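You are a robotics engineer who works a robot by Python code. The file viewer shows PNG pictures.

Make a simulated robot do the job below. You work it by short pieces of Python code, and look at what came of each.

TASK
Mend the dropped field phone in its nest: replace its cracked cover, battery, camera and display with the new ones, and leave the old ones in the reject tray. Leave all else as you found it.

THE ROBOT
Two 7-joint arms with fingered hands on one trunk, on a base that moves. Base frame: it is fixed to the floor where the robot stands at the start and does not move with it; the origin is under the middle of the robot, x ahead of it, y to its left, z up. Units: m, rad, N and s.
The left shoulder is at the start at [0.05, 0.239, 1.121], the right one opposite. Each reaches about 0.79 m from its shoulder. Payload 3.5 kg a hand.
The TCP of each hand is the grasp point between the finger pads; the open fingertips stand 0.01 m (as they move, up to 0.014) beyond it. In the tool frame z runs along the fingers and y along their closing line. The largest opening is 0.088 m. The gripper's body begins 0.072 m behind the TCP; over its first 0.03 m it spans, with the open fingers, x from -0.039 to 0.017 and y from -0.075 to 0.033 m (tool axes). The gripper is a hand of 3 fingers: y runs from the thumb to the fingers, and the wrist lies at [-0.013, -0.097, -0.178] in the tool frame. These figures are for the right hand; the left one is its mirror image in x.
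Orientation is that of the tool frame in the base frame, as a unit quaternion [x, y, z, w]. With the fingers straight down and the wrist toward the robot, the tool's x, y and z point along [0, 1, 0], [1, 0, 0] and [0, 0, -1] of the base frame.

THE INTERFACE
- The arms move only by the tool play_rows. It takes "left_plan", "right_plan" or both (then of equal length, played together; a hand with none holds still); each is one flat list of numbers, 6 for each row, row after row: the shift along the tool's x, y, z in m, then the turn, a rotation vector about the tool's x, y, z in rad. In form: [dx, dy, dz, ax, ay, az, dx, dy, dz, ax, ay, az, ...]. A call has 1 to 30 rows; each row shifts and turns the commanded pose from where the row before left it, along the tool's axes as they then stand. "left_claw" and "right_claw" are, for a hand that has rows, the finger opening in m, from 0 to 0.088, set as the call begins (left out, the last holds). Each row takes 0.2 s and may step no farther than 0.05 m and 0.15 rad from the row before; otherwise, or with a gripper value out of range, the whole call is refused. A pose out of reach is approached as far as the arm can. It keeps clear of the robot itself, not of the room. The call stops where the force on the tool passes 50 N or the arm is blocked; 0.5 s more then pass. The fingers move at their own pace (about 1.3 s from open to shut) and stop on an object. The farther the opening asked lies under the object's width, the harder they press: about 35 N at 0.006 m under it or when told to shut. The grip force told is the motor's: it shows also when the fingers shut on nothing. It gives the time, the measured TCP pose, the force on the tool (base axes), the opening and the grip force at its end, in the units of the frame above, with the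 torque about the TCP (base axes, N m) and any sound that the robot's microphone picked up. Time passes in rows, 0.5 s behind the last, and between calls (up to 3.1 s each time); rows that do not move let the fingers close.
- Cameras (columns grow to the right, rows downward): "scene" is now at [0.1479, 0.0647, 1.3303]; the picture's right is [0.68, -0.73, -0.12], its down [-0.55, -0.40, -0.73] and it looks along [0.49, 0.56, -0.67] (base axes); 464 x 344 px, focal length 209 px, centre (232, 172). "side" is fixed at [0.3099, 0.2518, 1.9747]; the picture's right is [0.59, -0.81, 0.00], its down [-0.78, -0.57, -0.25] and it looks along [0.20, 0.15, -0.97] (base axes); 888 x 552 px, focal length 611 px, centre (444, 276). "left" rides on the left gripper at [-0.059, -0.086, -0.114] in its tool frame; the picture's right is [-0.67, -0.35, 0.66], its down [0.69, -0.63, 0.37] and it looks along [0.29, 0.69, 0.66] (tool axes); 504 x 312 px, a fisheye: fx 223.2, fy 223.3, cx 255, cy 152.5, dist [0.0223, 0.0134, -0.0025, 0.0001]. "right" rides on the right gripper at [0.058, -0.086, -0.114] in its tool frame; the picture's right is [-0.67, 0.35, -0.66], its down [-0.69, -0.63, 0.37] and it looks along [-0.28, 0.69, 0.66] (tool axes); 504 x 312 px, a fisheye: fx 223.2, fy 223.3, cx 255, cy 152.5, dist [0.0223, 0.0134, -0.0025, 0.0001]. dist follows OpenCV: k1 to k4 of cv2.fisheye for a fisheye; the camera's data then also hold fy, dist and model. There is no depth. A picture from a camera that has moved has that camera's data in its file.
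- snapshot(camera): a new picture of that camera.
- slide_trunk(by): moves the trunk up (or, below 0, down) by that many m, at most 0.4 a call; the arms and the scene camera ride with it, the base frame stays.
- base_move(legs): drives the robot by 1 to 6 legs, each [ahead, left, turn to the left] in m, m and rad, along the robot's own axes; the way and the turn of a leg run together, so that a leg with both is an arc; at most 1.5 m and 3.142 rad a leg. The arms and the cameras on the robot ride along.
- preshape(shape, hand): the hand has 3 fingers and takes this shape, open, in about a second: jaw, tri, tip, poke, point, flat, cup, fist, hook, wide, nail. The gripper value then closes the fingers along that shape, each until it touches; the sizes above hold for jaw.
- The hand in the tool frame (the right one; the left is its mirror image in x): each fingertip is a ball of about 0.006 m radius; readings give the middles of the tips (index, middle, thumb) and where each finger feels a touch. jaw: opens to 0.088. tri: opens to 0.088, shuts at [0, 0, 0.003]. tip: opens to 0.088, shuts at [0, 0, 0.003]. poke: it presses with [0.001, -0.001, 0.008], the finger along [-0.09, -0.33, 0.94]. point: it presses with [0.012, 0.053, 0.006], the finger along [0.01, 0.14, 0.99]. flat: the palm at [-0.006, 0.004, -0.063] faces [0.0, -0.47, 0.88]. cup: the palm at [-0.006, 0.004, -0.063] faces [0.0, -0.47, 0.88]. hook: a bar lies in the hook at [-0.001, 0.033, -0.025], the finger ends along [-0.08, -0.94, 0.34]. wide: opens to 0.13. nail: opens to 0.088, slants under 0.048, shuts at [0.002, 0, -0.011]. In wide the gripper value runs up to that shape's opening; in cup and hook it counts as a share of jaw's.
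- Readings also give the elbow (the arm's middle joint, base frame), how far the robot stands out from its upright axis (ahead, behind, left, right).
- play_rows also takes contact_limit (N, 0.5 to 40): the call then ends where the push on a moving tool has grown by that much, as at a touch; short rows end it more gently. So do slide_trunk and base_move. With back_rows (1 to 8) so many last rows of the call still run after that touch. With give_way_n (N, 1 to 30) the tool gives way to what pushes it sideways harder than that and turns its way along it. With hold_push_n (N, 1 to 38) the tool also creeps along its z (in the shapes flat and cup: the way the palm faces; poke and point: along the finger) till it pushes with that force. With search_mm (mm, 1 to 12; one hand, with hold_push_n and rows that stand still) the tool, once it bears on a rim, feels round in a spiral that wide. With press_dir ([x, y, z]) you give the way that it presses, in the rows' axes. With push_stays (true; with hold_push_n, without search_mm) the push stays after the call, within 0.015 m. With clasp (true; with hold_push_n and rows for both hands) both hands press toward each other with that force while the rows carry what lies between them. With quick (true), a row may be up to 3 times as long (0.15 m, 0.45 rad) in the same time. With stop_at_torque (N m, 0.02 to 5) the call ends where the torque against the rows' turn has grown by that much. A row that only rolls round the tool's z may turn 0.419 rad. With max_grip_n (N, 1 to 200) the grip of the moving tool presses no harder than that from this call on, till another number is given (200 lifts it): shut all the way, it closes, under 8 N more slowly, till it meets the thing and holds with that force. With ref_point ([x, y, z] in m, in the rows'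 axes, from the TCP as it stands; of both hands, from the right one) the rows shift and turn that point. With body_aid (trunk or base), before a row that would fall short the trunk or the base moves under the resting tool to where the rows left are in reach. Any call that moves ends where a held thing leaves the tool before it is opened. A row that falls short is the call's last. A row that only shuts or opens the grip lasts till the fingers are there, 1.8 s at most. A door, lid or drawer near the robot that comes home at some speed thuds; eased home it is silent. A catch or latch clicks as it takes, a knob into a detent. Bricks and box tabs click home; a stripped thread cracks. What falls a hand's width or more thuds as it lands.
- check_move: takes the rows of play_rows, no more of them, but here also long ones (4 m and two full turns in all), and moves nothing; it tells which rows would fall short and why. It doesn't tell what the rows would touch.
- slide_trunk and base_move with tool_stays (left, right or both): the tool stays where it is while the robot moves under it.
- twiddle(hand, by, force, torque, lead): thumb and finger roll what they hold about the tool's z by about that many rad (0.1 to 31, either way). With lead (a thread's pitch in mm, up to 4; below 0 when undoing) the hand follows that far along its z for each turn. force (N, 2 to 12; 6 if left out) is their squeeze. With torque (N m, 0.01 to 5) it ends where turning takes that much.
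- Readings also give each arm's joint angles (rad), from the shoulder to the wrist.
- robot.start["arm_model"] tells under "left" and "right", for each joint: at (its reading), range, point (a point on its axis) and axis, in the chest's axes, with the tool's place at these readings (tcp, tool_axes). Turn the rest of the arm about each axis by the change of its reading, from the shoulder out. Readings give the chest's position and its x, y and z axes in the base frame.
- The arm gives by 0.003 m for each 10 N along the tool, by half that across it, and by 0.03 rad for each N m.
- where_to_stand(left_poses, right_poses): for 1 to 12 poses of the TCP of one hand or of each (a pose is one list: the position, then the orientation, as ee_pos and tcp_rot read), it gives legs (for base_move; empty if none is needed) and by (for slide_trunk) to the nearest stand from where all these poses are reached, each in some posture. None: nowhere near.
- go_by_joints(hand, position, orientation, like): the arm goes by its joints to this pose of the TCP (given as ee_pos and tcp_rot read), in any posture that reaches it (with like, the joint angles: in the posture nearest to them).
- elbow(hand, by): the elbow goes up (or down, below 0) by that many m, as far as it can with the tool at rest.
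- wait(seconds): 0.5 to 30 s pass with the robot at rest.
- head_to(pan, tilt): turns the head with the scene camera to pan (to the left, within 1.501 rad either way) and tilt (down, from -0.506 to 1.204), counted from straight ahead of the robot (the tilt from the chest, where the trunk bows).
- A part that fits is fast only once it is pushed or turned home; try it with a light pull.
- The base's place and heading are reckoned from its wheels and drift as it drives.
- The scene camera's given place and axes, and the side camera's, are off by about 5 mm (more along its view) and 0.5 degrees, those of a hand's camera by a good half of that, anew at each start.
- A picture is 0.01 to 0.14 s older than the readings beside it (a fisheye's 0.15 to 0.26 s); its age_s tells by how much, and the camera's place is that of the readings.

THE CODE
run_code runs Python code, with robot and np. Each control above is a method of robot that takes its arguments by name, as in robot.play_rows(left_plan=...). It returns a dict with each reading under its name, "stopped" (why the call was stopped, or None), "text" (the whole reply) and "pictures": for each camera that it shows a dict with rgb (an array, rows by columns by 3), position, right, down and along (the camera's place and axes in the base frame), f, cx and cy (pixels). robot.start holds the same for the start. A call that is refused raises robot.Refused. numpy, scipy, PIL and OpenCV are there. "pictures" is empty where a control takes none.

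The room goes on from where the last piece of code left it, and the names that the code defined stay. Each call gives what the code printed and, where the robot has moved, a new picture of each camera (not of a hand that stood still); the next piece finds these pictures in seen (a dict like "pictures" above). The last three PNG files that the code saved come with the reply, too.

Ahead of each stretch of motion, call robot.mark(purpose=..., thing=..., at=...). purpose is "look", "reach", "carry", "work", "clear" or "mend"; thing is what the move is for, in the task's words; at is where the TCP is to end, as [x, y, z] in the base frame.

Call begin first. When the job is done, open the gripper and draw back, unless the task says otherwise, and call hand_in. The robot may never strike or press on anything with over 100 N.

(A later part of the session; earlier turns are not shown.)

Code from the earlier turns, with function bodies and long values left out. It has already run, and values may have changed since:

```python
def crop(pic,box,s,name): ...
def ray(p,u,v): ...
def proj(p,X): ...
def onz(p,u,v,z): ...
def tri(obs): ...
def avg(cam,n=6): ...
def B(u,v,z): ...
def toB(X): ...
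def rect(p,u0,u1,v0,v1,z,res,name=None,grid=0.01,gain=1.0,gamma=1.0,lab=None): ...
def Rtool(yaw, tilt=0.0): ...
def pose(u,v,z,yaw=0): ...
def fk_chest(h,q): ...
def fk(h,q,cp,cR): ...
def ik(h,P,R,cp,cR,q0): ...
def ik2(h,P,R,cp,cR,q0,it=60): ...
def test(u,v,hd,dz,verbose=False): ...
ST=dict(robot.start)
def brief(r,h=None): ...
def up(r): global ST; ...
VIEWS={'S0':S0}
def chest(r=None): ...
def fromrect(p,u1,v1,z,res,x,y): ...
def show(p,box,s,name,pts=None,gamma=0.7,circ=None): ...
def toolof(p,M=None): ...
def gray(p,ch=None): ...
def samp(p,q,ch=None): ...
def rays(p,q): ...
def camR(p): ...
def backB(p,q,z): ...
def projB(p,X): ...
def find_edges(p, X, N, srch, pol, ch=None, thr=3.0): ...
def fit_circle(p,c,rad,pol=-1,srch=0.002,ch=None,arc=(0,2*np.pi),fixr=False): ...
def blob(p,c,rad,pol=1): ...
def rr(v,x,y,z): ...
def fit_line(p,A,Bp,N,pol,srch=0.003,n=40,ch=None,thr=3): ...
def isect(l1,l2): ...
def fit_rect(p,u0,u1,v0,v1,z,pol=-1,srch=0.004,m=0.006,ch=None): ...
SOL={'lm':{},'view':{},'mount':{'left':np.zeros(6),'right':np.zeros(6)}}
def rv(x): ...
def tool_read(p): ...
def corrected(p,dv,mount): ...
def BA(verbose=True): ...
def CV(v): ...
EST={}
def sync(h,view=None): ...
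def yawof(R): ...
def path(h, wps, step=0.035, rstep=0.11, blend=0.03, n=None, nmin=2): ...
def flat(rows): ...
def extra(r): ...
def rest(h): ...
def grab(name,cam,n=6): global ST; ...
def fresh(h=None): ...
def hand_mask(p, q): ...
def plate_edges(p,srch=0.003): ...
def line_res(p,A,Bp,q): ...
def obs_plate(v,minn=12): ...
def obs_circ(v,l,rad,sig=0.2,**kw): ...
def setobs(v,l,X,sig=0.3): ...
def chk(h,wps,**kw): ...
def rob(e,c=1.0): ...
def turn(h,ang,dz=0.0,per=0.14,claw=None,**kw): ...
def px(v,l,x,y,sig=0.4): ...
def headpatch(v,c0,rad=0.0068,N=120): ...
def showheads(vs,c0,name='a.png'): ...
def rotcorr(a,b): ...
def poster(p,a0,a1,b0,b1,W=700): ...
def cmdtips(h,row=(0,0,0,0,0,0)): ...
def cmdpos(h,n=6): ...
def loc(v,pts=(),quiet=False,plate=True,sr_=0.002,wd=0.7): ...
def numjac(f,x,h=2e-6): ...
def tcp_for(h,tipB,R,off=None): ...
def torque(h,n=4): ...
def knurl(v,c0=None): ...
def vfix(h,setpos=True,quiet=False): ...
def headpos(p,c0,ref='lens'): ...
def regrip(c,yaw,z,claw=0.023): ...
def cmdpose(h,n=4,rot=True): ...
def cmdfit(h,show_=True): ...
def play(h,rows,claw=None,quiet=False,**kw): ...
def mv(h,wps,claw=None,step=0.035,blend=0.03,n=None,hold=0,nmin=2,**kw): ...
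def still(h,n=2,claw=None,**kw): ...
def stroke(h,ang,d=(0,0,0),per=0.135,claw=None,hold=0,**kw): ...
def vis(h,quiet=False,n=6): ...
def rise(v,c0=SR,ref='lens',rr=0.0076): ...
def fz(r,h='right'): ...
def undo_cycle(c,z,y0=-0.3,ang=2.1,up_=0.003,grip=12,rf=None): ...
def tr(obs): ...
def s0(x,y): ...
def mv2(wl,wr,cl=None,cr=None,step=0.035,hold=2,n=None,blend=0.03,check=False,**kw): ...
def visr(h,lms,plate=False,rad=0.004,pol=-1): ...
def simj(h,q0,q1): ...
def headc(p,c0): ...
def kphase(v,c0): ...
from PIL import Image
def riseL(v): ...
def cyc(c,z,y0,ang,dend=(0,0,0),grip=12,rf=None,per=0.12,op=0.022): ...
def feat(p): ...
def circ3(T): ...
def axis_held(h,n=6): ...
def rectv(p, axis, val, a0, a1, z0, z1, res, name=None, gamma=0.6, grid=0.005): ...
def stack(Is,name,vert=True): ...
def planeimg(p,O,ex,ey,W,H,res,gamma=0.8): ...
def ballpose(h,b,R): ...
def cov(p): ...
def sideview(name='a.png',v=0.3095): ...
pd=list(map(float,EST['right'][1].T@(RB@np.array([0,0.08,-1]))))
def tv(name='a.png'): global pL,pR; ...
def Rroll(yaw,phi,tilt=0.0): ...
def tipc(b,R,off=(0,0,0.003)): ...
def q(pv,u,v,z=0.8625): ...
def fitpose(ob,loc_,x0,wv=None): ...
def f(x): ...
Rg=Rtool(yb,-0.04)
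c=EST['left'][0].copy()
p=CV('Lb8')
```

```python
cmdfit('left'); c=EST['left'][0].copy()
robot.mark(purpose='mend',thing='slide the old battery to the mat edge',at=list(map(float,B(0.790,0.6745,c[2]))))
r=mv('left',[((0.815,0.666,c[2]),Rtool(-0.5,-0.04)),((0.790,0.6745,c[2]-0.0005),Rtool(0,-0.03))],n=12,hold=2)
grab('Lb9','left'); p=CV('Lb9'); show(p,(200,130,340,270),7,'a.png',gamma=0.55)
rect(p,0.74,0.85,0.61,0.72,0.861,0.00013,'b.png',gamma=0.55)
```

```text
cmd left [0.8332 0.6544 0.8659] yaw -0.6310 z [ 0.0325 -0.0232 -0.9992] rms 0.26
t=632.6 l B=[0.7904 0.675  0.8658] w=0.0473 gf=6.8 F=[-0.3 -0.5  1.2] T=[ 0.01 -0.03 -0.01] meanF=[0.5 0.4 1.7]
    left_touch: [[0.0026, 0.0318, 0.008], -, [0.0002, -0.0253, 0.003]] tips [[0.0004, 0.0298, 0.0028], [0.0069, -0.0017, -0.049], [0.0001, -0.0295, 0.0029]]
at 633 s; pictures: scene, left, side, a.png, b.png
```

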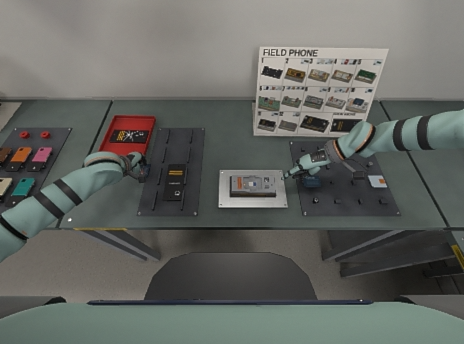

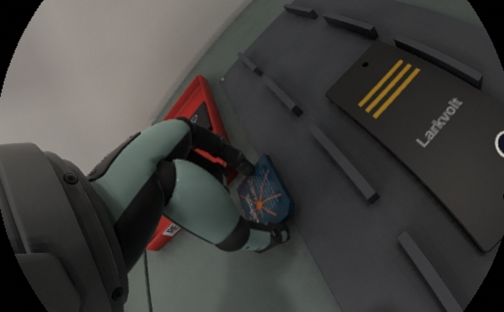

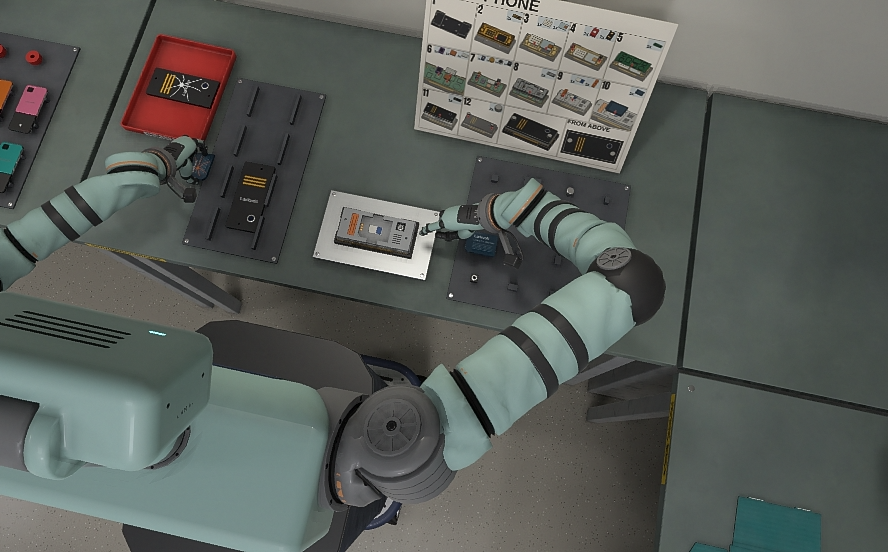

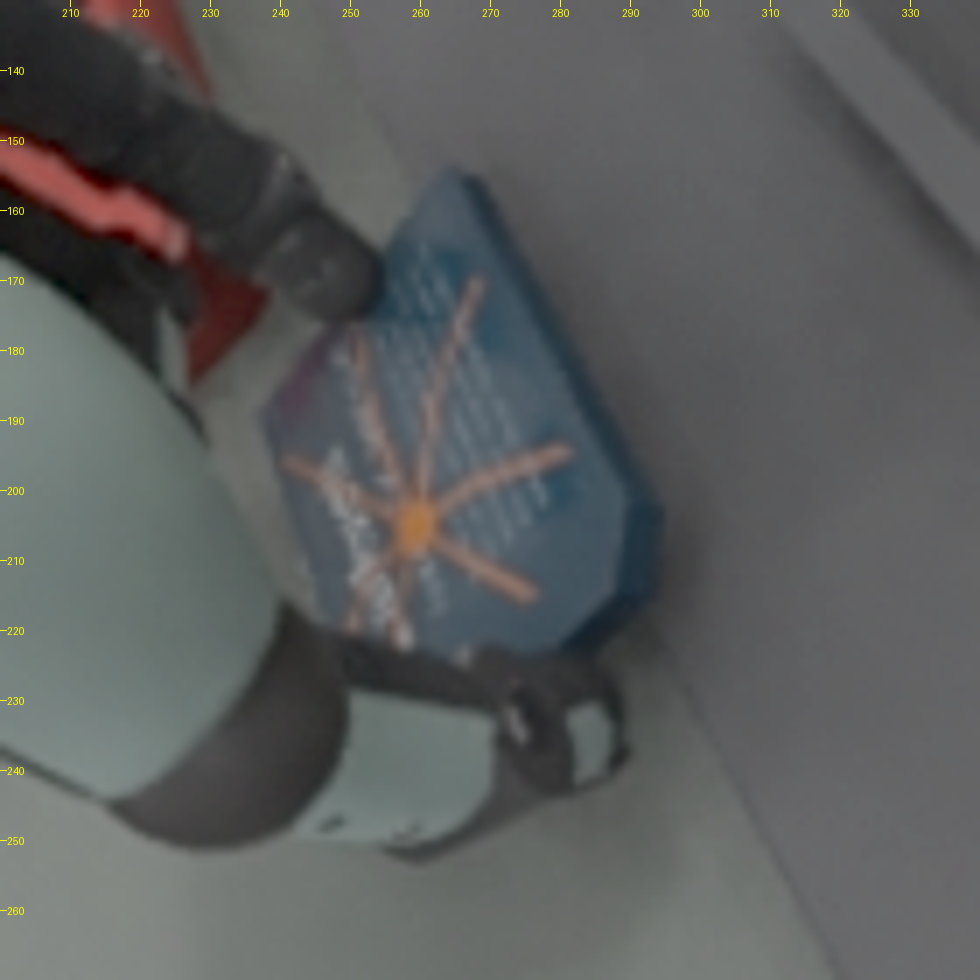

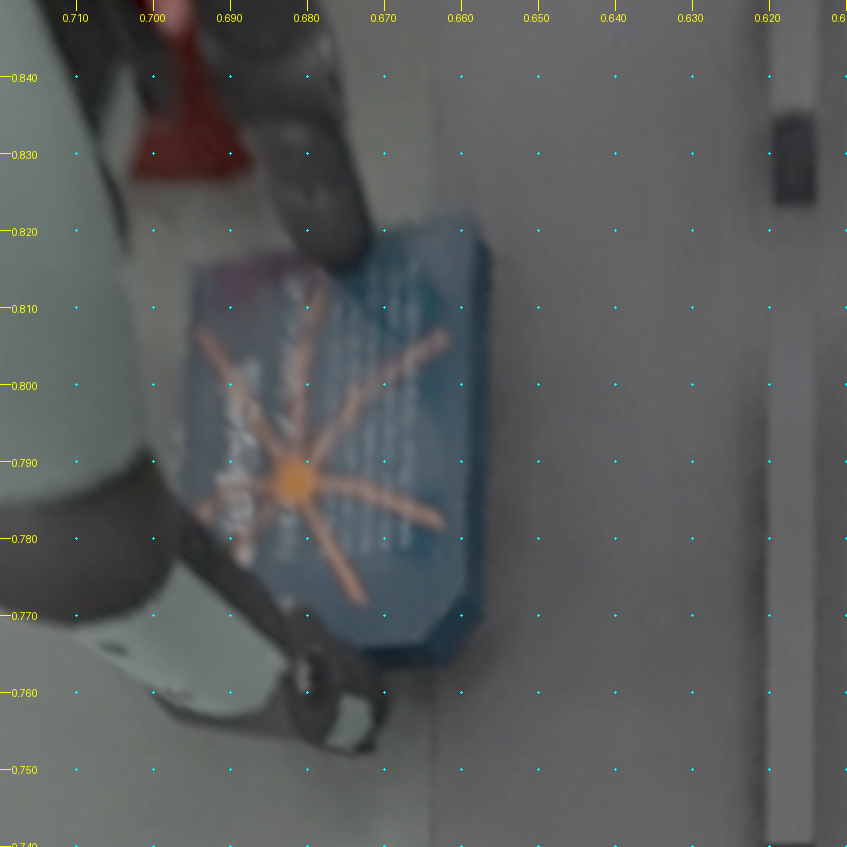

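```python
cmdfit('left'); c=EST['left'][0].copy()
r=mv('left',((c[0]+0.001,c[1]+0.001,0.8665),Rtool(0)),n=1,hold=2,claw=0.068); cmdfit('left')
grab('Lb9','left'); p=CV('Lb9'); print(toB(p['tp']),[toB(p['tp']+p['tR']@np.array(t)) for t in ST['left_fingertips']])
rect(p,0.74,0.85,0.61,0.72,0.860,0.00013,'a.png',gamma=0.55)
grab('S9','side',10)
stack([rect(CV('S8'),0.81,1.07,0.66,0.87,0.875,0.0005,None,grid=0.02),rect(CV('S9'),0.81,1.07,0.66,0.87,0.875,0.0005,None,grid=0.02)],'b.png',vert=False)
```

```text
cmd left [0.79   0.6747 0.8656] yaw -0.0005 z [ 0.0293 -0.0006 -0.9996] rms 0.25
t=633.7 l B=[0.7892 0.6763 0.8663] w=0.0703 gf=0.1 F=[-1.2  0.3  2.1] T=[-0.03 -0.07 -0.01] meanF=[-1.   0.1  2. ]
    left_touch: [[0.0002, 0.0418, 0.0078], -, -] tips [[0.0, 0.0412, 0.0039], [0.0076, -0.0028, -0.0456], [0.0005, -0.0394, 0.0026]]
 cmd left [0.7909 0.6758 0.8664] yaw 0.0004 z [-0.0004  0.0003 -1.    ] rms 0.31
[0.7889 0.6764 0.8664] [array([0.8301, 0.6763, 0.8625]), array([0.7861, 0.6839, 0.912 ]), array([0.7495, 0.677 , 0.8638])]
at 634 s; pictures: scene, left, side, a.png, b.png
```

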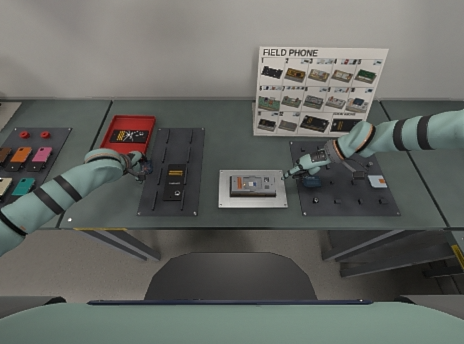

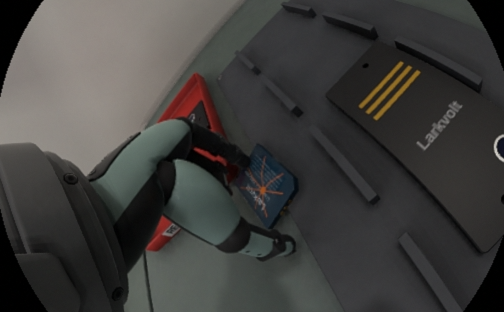

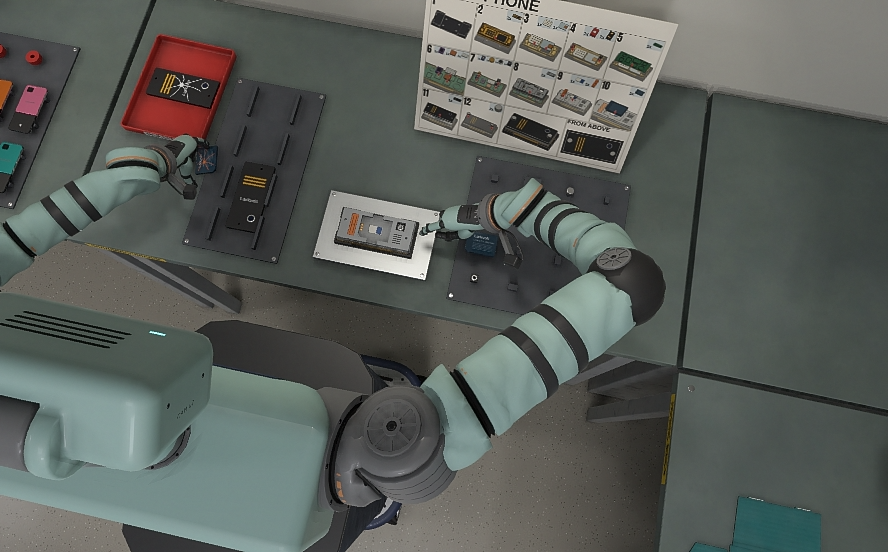

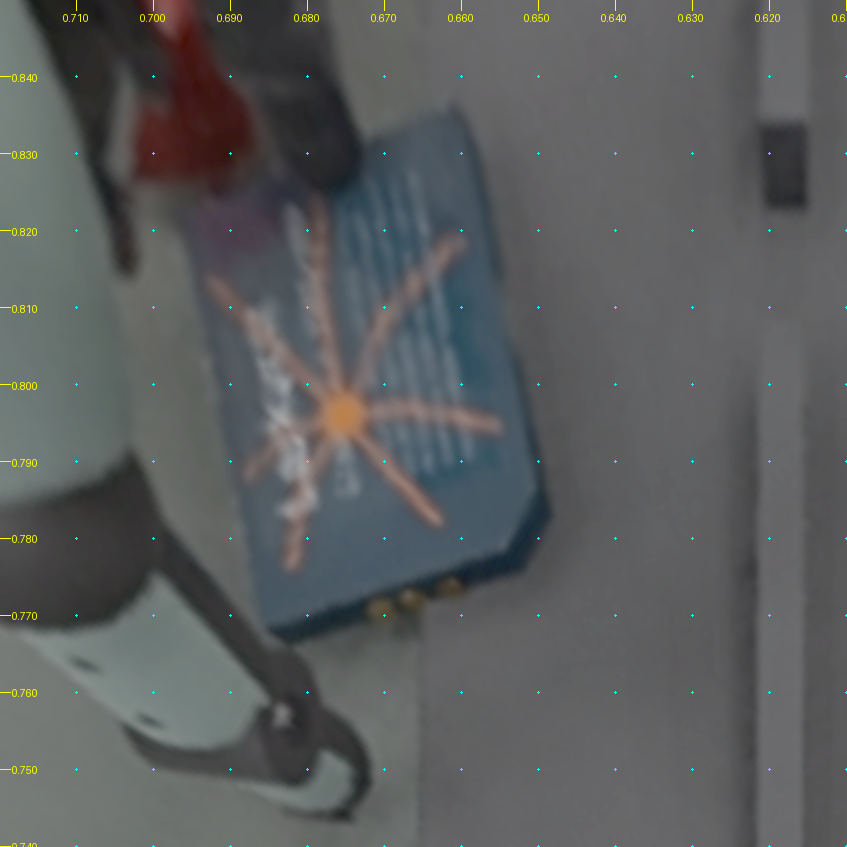

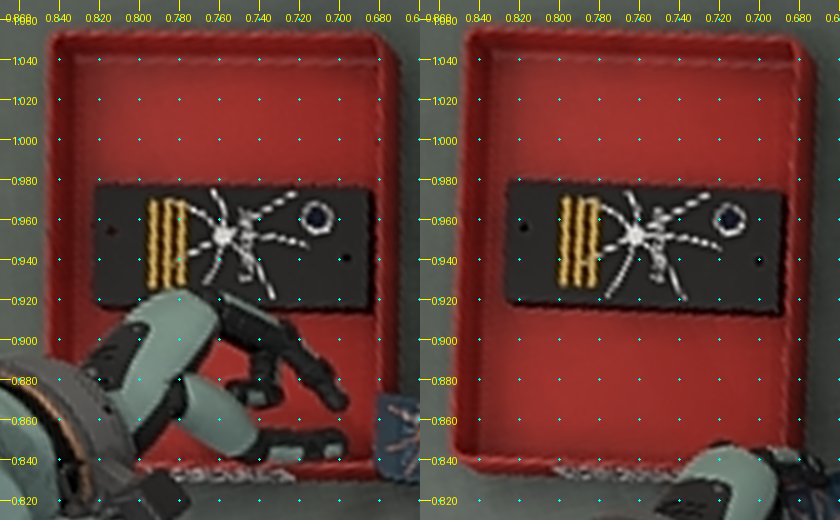

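```python
r=mv('left',[((0.791,0.676,0.873),Rtool(0.0)),((0.8025,0.674,0.873),Rtool(0.06))],n=4,claw=0.068,hold=2,blend=0.008)
grab('Lb9','left'); p=CV('Lb9'); print(toB(p['tp']),[toB(p['tp']+p['tR']@np.array(t)) for t in ST['left_fingertips']])
rect(p,0.74,0.85,0.61,0.72,0.860,0.00013,'a.png',gamma=0.55)
```

```text
t=635.2 l B=[0.8023 0.6745 0.8729] w=0.0699 gf=0.0 F=[0.2 0.8 0.1] T=[-0.03  0.    0.  ] meanF=[ 0.5 -0.4 -0.3]
[0.8029 0.6745 0.8729] [array([0.8425, 0.6767, 0.869 ]), array([0.7998, 0.6805, 0.9134]), array([0.7622, 0.672 , 0.8699])]
at 635 s; pictures: scene, left, side, a.png
```

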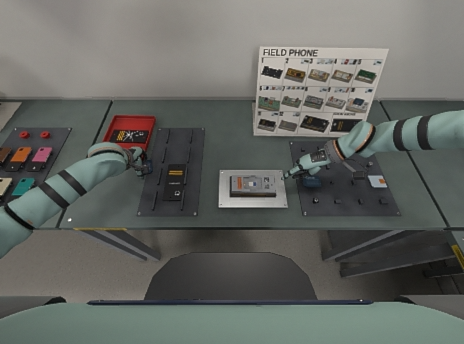

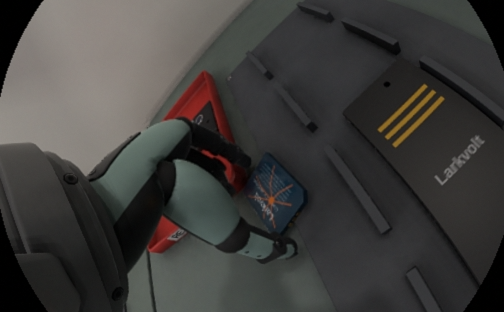

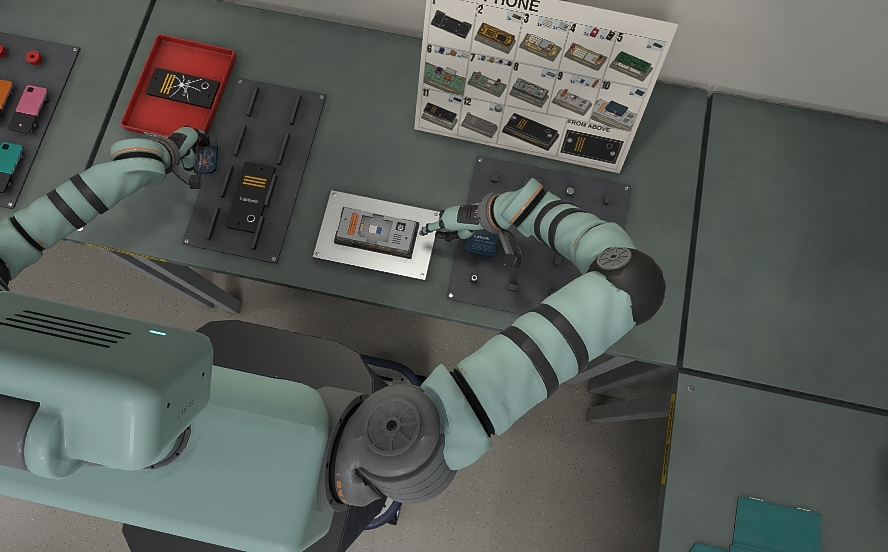

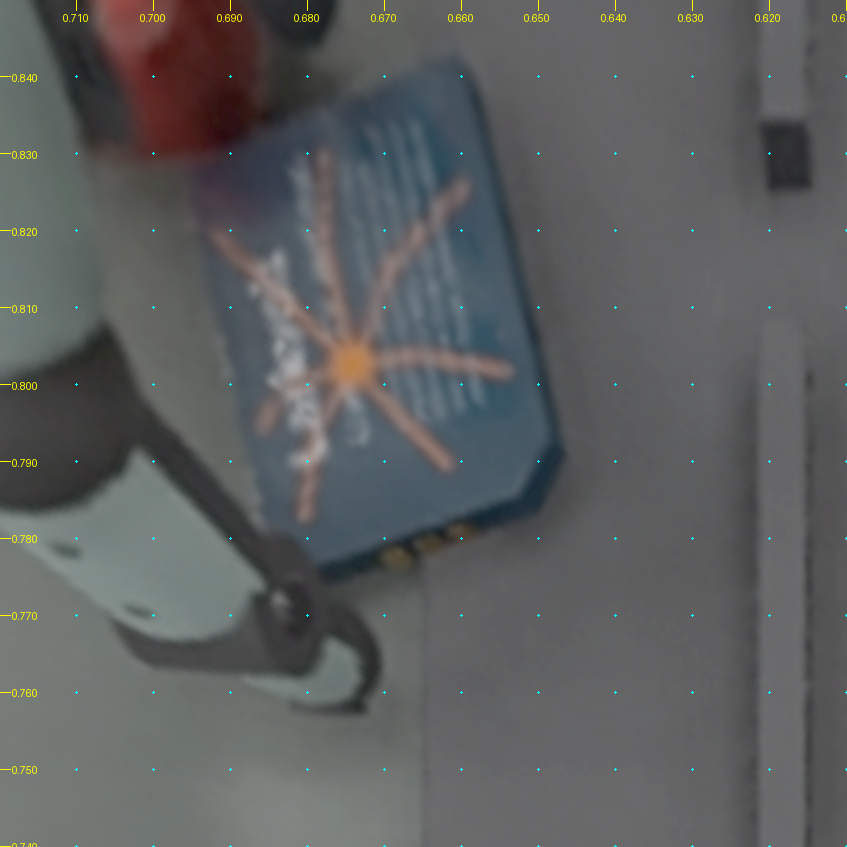

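```python
r=mv('left',((0.8073,0.6733,0.870),Rtool(0.07)),n=2)
r=mv('left',((0.8073,0.6733,0.857),None),n=6,contact_limit=2)
r=mv('left',(EST['left'][0]+[0,0,0.0006],None),n=1,hold=7,claw=0.046,max_grip_n=7); cmdfit('left')
grab('Lb9','left'); p=CV('Lb9'); print(toB(p['tp'])); show(p,(200,130,340,270),7,'a.png',gamma=0.55)
```

```text
t=635.9 l B=[0.808  0.6735 0.8702] w=0.0699 gf=0.1 F=[-0.2  0.3  0. ] T=[0.02 0.02 0.  ]
t=637.6 l B=[0.8056 0.6732 0.8603] w=0.0698 gf=0.1 F=[ 0.1  0.8 -0.6] T=[ 0.01  0.01 -0.03]
    left_touch: [-, -, [-0.0034, -0.0416, 0.0055]] tips [[-0.0001, 0.0396, 0.0037], [0.0062, -0.003, -0.0405], [0.0014, -0.0406, 0.0023]]
  > stopped in row 6 (left hand): the force on the tool changed by as much as was asked; the commanded pose now lies on the row's line, as far along as the tool got
 cmd left [0.8075 0.6734 0.8613] yaw 0.0703 z [ 0.0006 -0.0002 -1.    ] rms 0.27
t=639.9 l B=[0.8056 0.6732 0.8608] w=0.0555 gf=7.0 F=[0.4 0.2 1.1] T=[-0.01  0.    0.  ] meanF=[-0.  -0.1  0. ]
    left_touch: [[0.0001, 0.0305, 0.0025], -, [0.0009, -0.0293, 0.0026]] tips [[0.0, 0.0332, 0.0031], [0.0067, -0.0024, -0.0491], [0.001, -0.0329, 0.0023]]
 cmd left [0.8074 0.6734 0.8619] yaw 0.0701 z [ 0.0002  0.     -1.    ] rms 0.22
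[0.8058 0.673  0.8612]
at 640 s; pictures: scene, left, side, a.png
```

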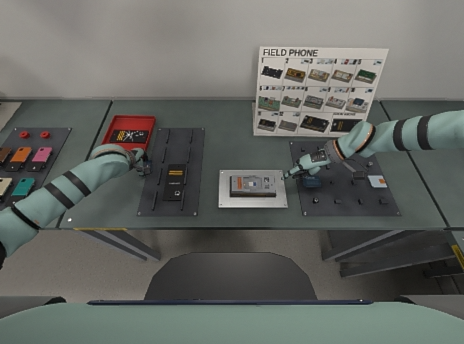

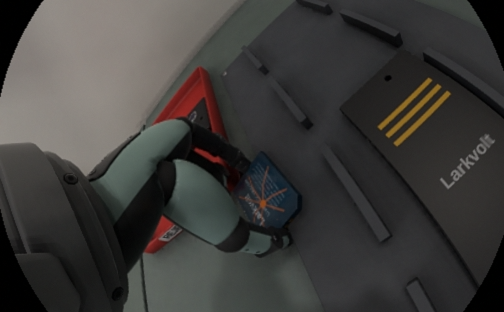

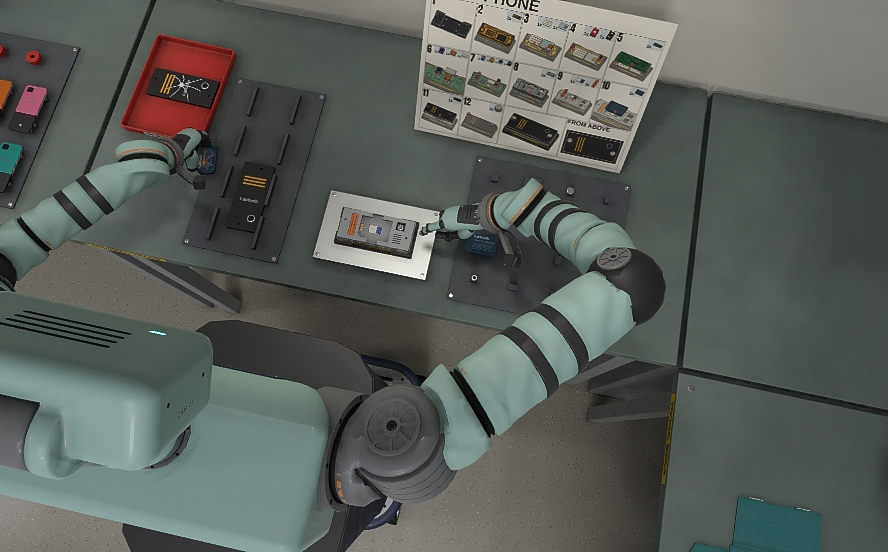

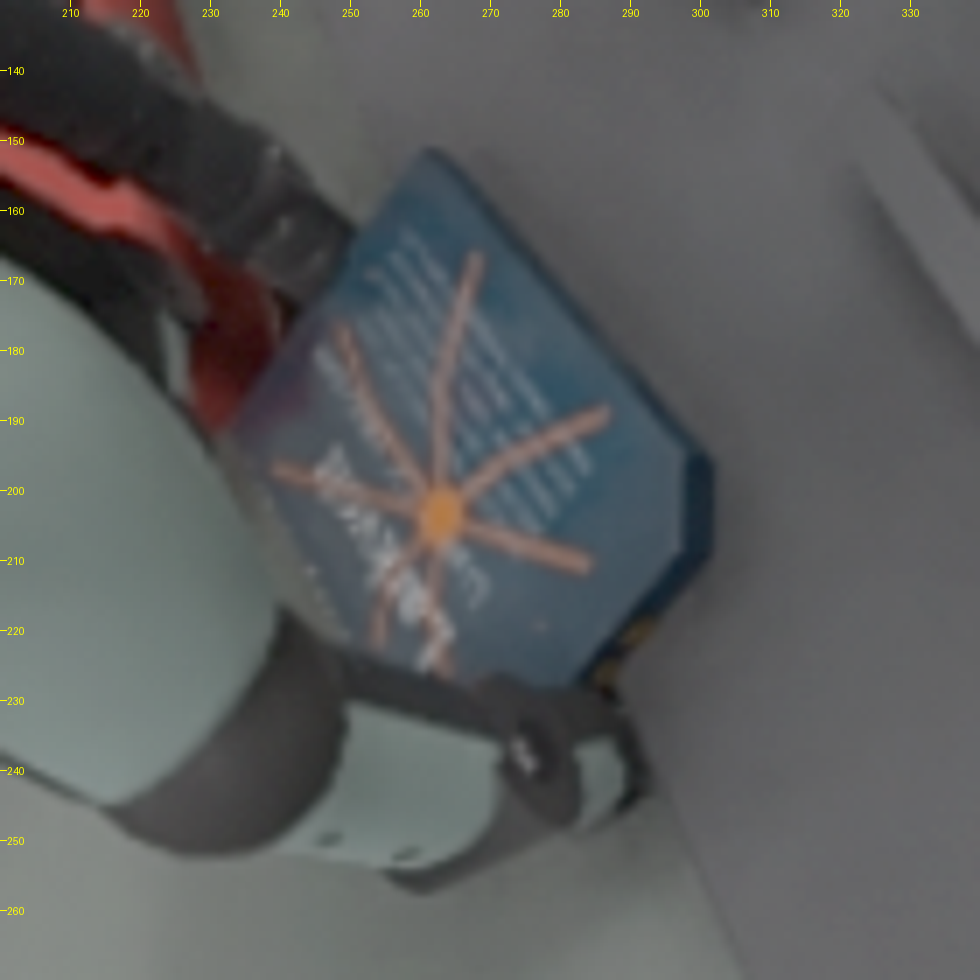

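```python
print({k:(np.round(v[0],4)) for k,v in EST.items()}, pd)
grab('Lx1','left'); grab('Sx1','side'); grab('Cx1','scene')
Image.fromarray(VIEWS['Lx1']['rgb']).resize((1008,624),Image.BICUBIC).save('a.png')
Image.fromarray(VIEWS['Sx1']['rgb']).save('b.png')
Image.fromarray(VIEWS['Cx1']['rgb']).resize((928,688),Image.BICUBIC).save('c.png')
```

```text
{'right': array([0.7359, 0.1587, 0.9149]), 'left': array([0.8074, 0.6734, 0.8619])} [0.0007874330261820209, -0.04904391997040072, 1.0019950468256649]
at 640 s; pictures: a.png, b.png, c.png
```

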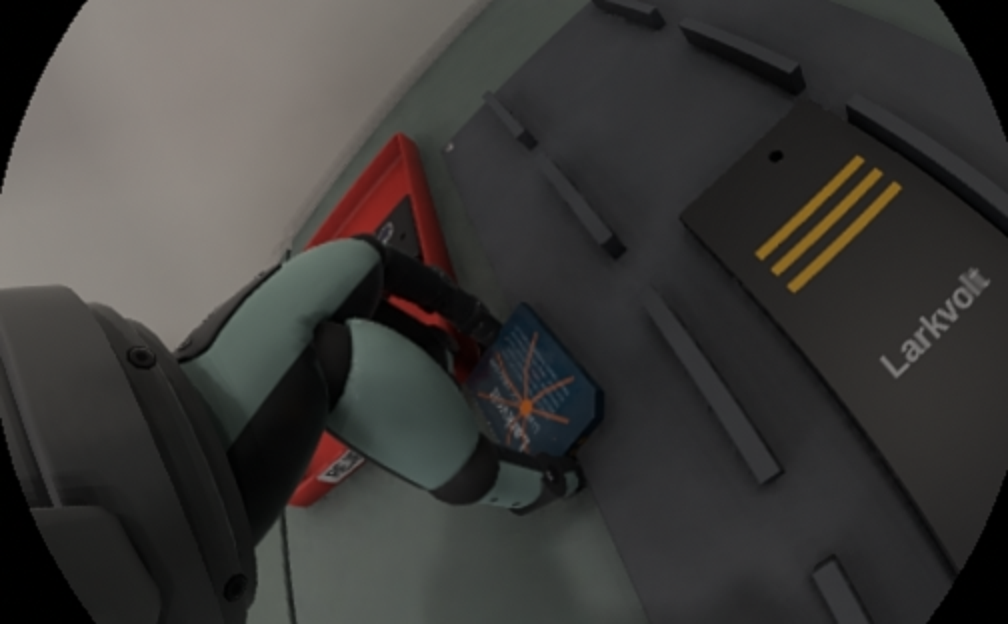

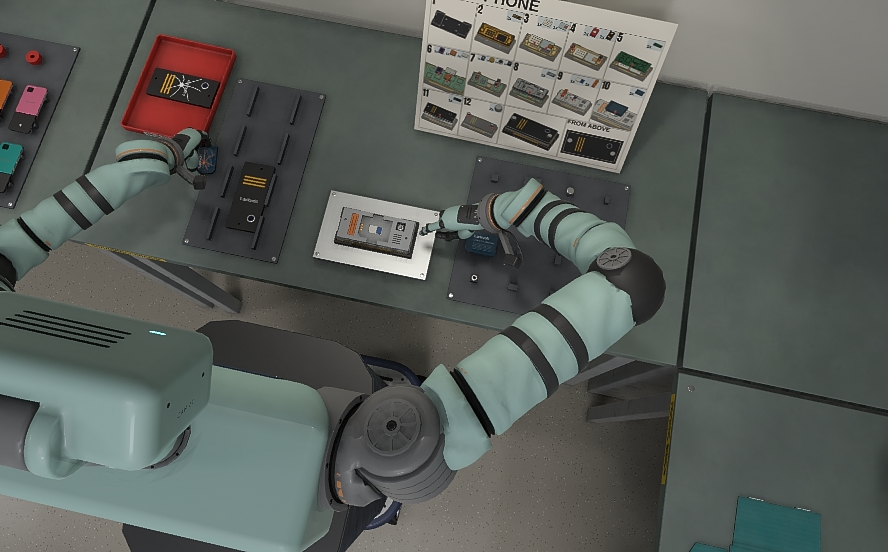

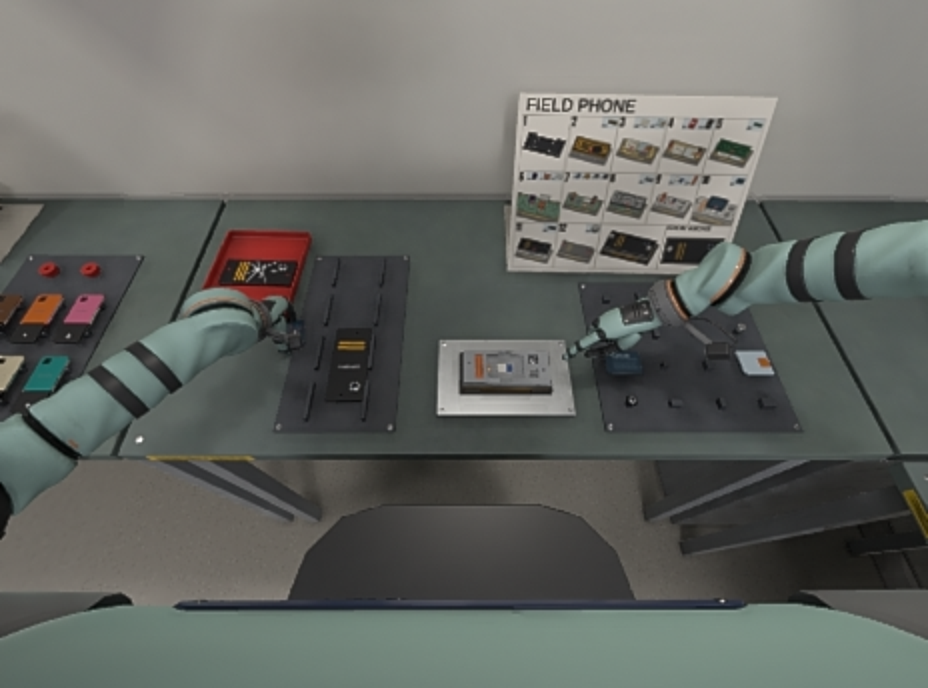

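```python
robot.mark(purpose='carry',thing='old battery',at=list(B(0.882,0.745,0.866)))
p0,R0=EST['left']
r=mv('left',[(p0+np.array([-0.003,-0.001,0.008]),None),(p0+np.array([-0.004,0.0,0.028]),None)],step=0.008,hold=2,blend=0.006)
grab('Lx2','left',3)
I1=Image.fromarray(VIEWS['Lx1']['rgb']).crop((180,100,340,280)).resize((640,720),Image.BICUBIC)
I2=Image.fromarray(VIEWS['Lx2']['rgb']).crop((180,100,340,280)).resize((640,720),Image.BICUBIC)
stack([I1,I2],'a.png',False)
```

```text
t=641.6 l B=[0.8025 0.673  0.89  ] w=0.0555 gf=6.7 F=[ 0.1 -0.  -0.9] T=[ 0.    0.   -0.01] meanF=[ 0.4  0.4 -0.3]
    left_touch: [[-0.0001, 0.0296, 0.0035], -, [0.0014, -0.0286, 0.004]] tips [[0.0, 0.0332, 0.0031], [0.0067, -0.0024, -0.0491], [0.001, -0.0329, 0.0023]]
at 642 s; pictures: scene, left, side, a.png
```

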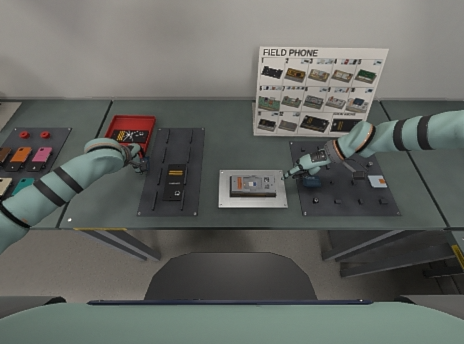

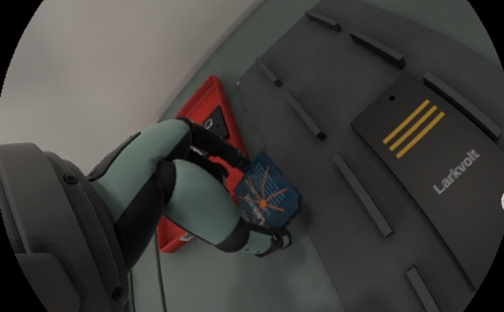

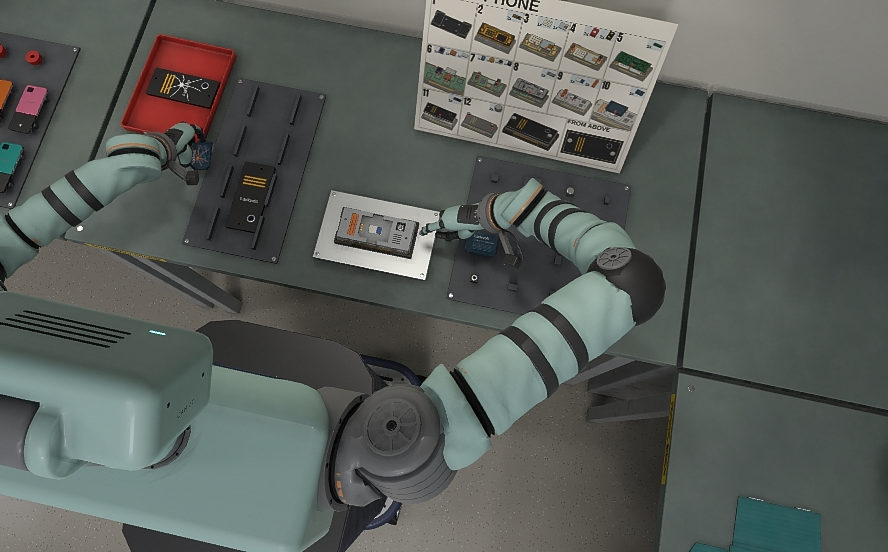

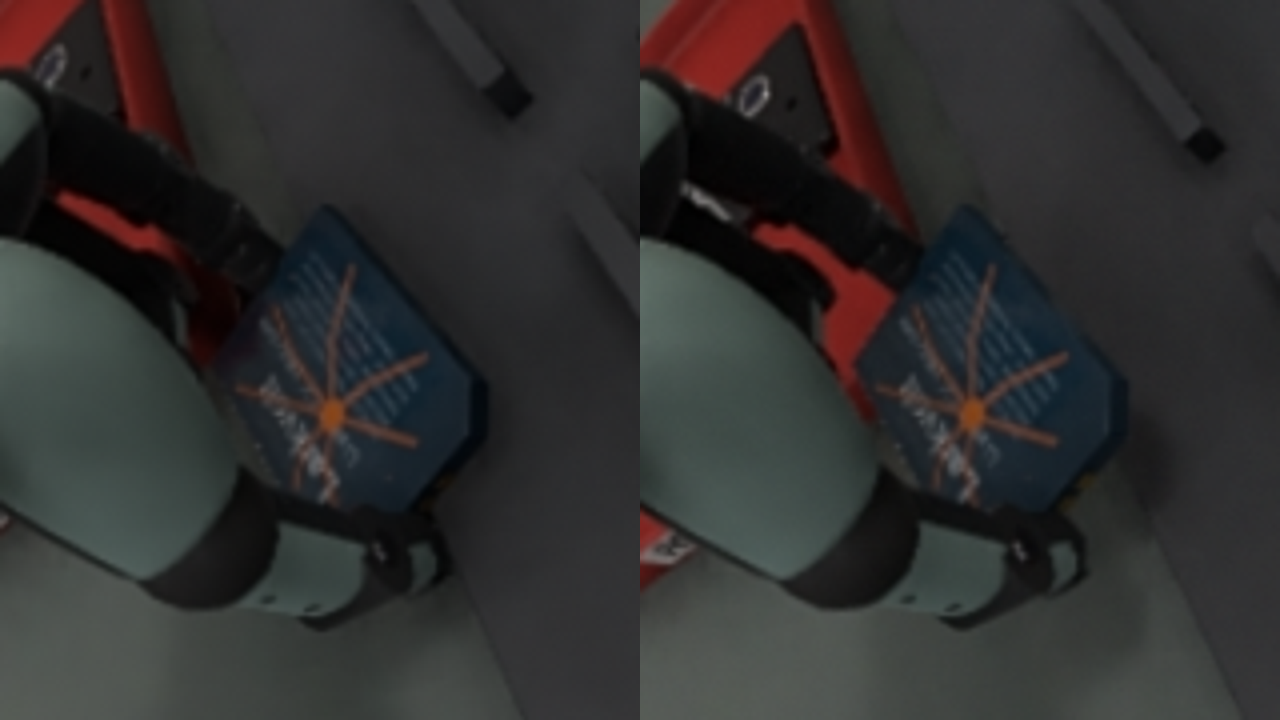

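```python
grab('Sx2','side',4); SOL['view']['Sx2']=SOL['view']['S0']; p=CV('Sx2')
I1=rect(p,0.78,1.08,0.64,0.90,0.856,0.0005,grid=0.02,gamma=0.7)
I2=rect(p,0.78,1.08,0.64,0.90,0.875,0.0005,grid=0.02,gamma=0.7)
stack([I1,I2],'a.png',False)
for tgt,yw in (((0.884,0.795,0.864),-0.9),((0.884,0.795,0.864),-0.7),((0.884,0.74,0.864),-0.9),((0.884,0.795,0.864),1.2),((0.884,0.795,0.864),1.5)):
    print(tgt,yw); chk('left',[((tgt[0],tgt[1],0.895),Rtool(yw)),(tgt,None)],step=0.04)
```

```text
(0.884, 0.795, 0.864) -0.9
left hand would fall short: row 11, 12 (row 11: the arm is stretched; short by 0.004 m and 0.0 rad; the last pose is in reach with the trunk moved by -0.1 m; with body_aid the robot looks for a place from which the rows are in reach)
left fingertips at the last pose, as now bent (base frame): [[0.51, 1.072, 0.861], [0.482, 1.094, 0.913], [0.452, 1.103, 0.861]]
(0.884, 0.795, 0.864) -0.7
every row is in reach
left fingertips at the last pose, as now bent (base frame): [[0.512, 1.078, 0.861], [0.481, 1.095, 0.913], [0.449, 1.097, 0.861]]
(0.884, 0.74, 0.864) -0.9
every row is in reach
left fingertips at the last pose, as now bent (base frame): [[0.532, 1.022, 0.861], [0.505, 1.044, 0.913], [0.474, 1.053, 0.861]]
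(0.884, 0.795, 0.864) 1.2
every row is in reach
left fingertips at the last pose, as now bent (base frame): [[0.479, 1.12, 0.861], [0.474, 1.085, 0.913], [0.481, 1.054, 0.861]]
(0.884, 0.795, 0.864) 1.5
every row is in reach
left fingertips at the last pose, as now bent (base frame): [[0.469, 1.118, 0.861], [0.475, 1.083, 0.913], [0.491, 1.056, 0.861]]
at 642 s; pictures: scene, side, a.png
```

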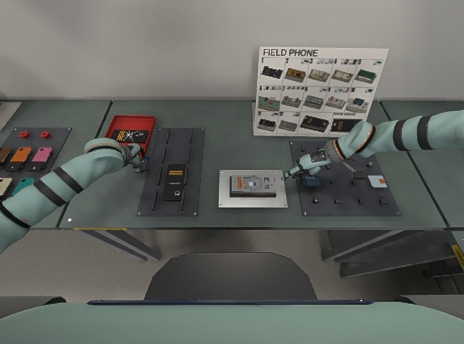

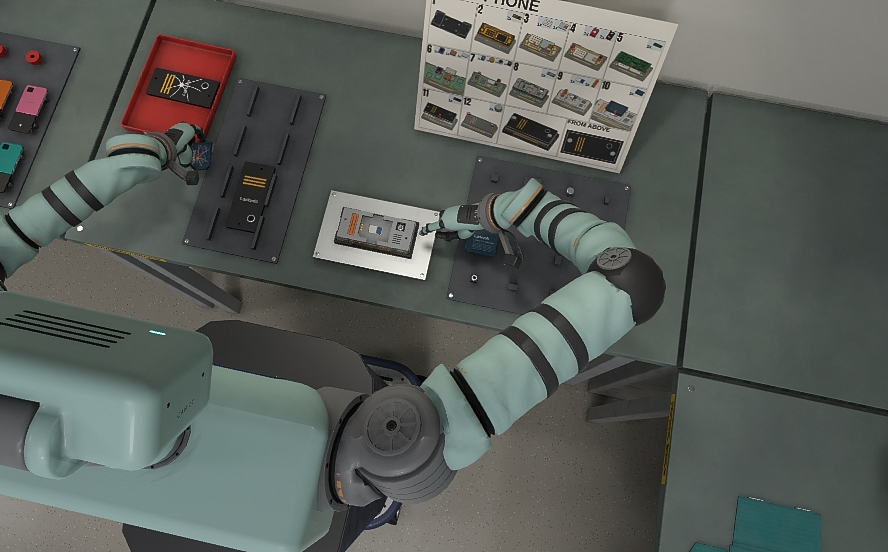

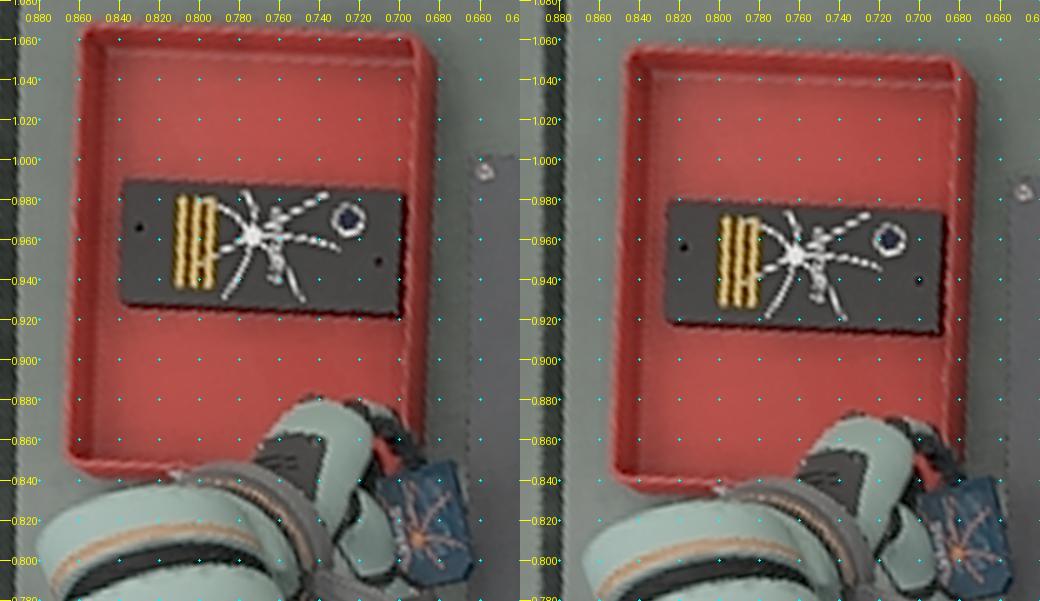

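```python
Rt=Rtool(1.0)
r=mv('left',[((0.83,0.71,0.897),Rtool(0.3)),((0.881,0.79,0.895),Rt),((0.881,0.79,0.873),Rt)],step=0.025,blend=0.02)
if not r['stopped']:
    r=mv('left',((0.881,0.79,0.8625),None),step=0.003,contact_limit=3,hold=1)
```

```text
t=644.4 l B=[0.8805 0.7895 0.8714] w=0.0548 gf=7.0 F=[ 0.2  0.9 -0.7] T=[-0.01 -0.01 -0.03]
    left_touch: [[-0.0015, 0.031, 0.0036], -, [0.001, -0.0291, 0.0034]] tips [[0.0001, 0.033, 0.0042], [0.0067, -0.0024, -0.0491], [0.001, -0.0329, 0.0023]]
t=646.4 l B=[0.8798 0.7892 0.8626] w=0.0548 gf=6.6 F=[ 0.4  0.9 -0.1] T=[ 0.01 -0.   -0.02]
    left_touch: [[-0.0009, 0.0303, 0.0029], -, [0.0014, -0.0287, 0.0032]] tips [[0.0001, 0.033, 0.0042], [0.0067, -0.0024, -0.0491], [0.001, -0.0329, 0.0023]]
  > stopped in row 7 (left hand): the force on the tool changed by as much as was asked; the commanded pose now lies on the row's line, as far along as the tool got
 cmd left [0.8806 0.7895 0.8638] yaw 0.9977 z [ 0.0031 -0.0005 -1.    ] rms 0.27
at 646 s; pictures: scene, left, side
```

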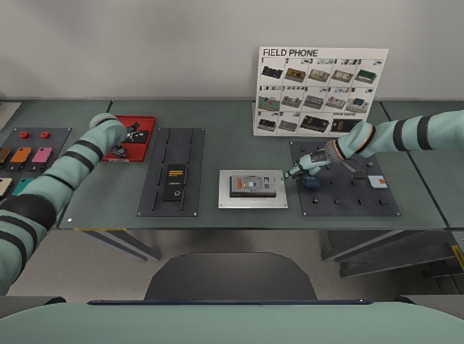

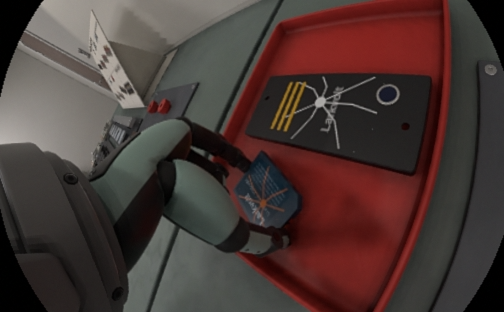

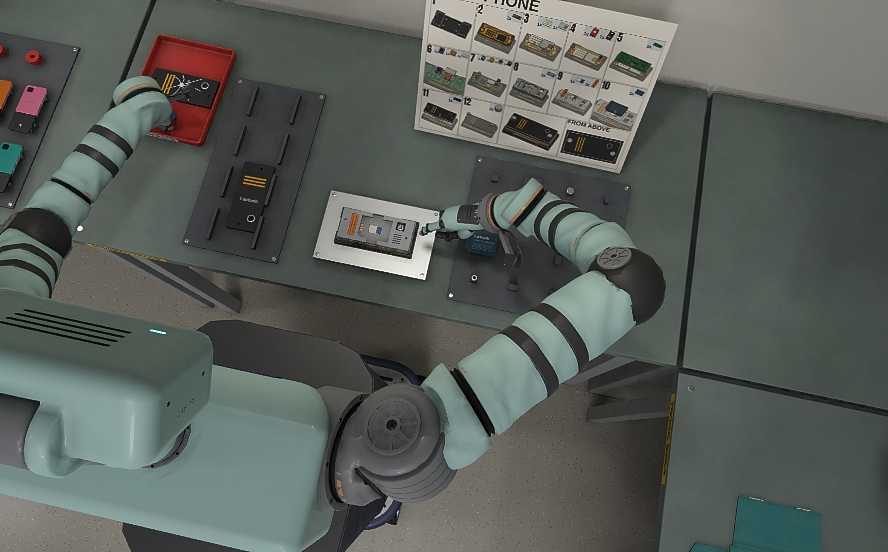

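```python
robot.mark(purpose='clear',thing='old battery',at=list(B(0.86,0.76,0.93)))
r=still('left',3,claw=0.064)
cmdfit('left')
r=mv('left',[((0.880,0.789,0.895),None),((0.85,0.74,0.935),Rtool(0.7))],step=0.03,blend=0.02)
import linecache
ks=[k for k in linecache.cache if k.startswith('code')]
print(len(ks))
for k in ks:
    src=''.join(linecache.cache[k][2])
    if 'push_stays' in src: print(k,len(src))
```

```text
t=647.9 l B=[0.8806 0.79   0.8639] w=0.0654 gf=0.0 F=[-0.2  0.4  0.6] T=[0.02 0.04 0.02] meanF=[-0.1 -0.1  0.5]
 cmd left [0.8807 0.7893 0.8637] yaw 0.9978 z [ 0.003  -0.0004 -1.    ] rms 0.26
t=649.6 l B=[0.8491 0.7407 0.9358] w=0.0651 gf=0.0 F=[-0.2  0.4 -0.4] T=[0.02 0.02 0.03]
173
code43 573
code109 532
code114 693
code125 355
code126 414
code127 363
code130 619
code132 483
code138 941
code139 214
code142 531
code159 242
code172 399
at 650 s; pictures: scene, left, side
```

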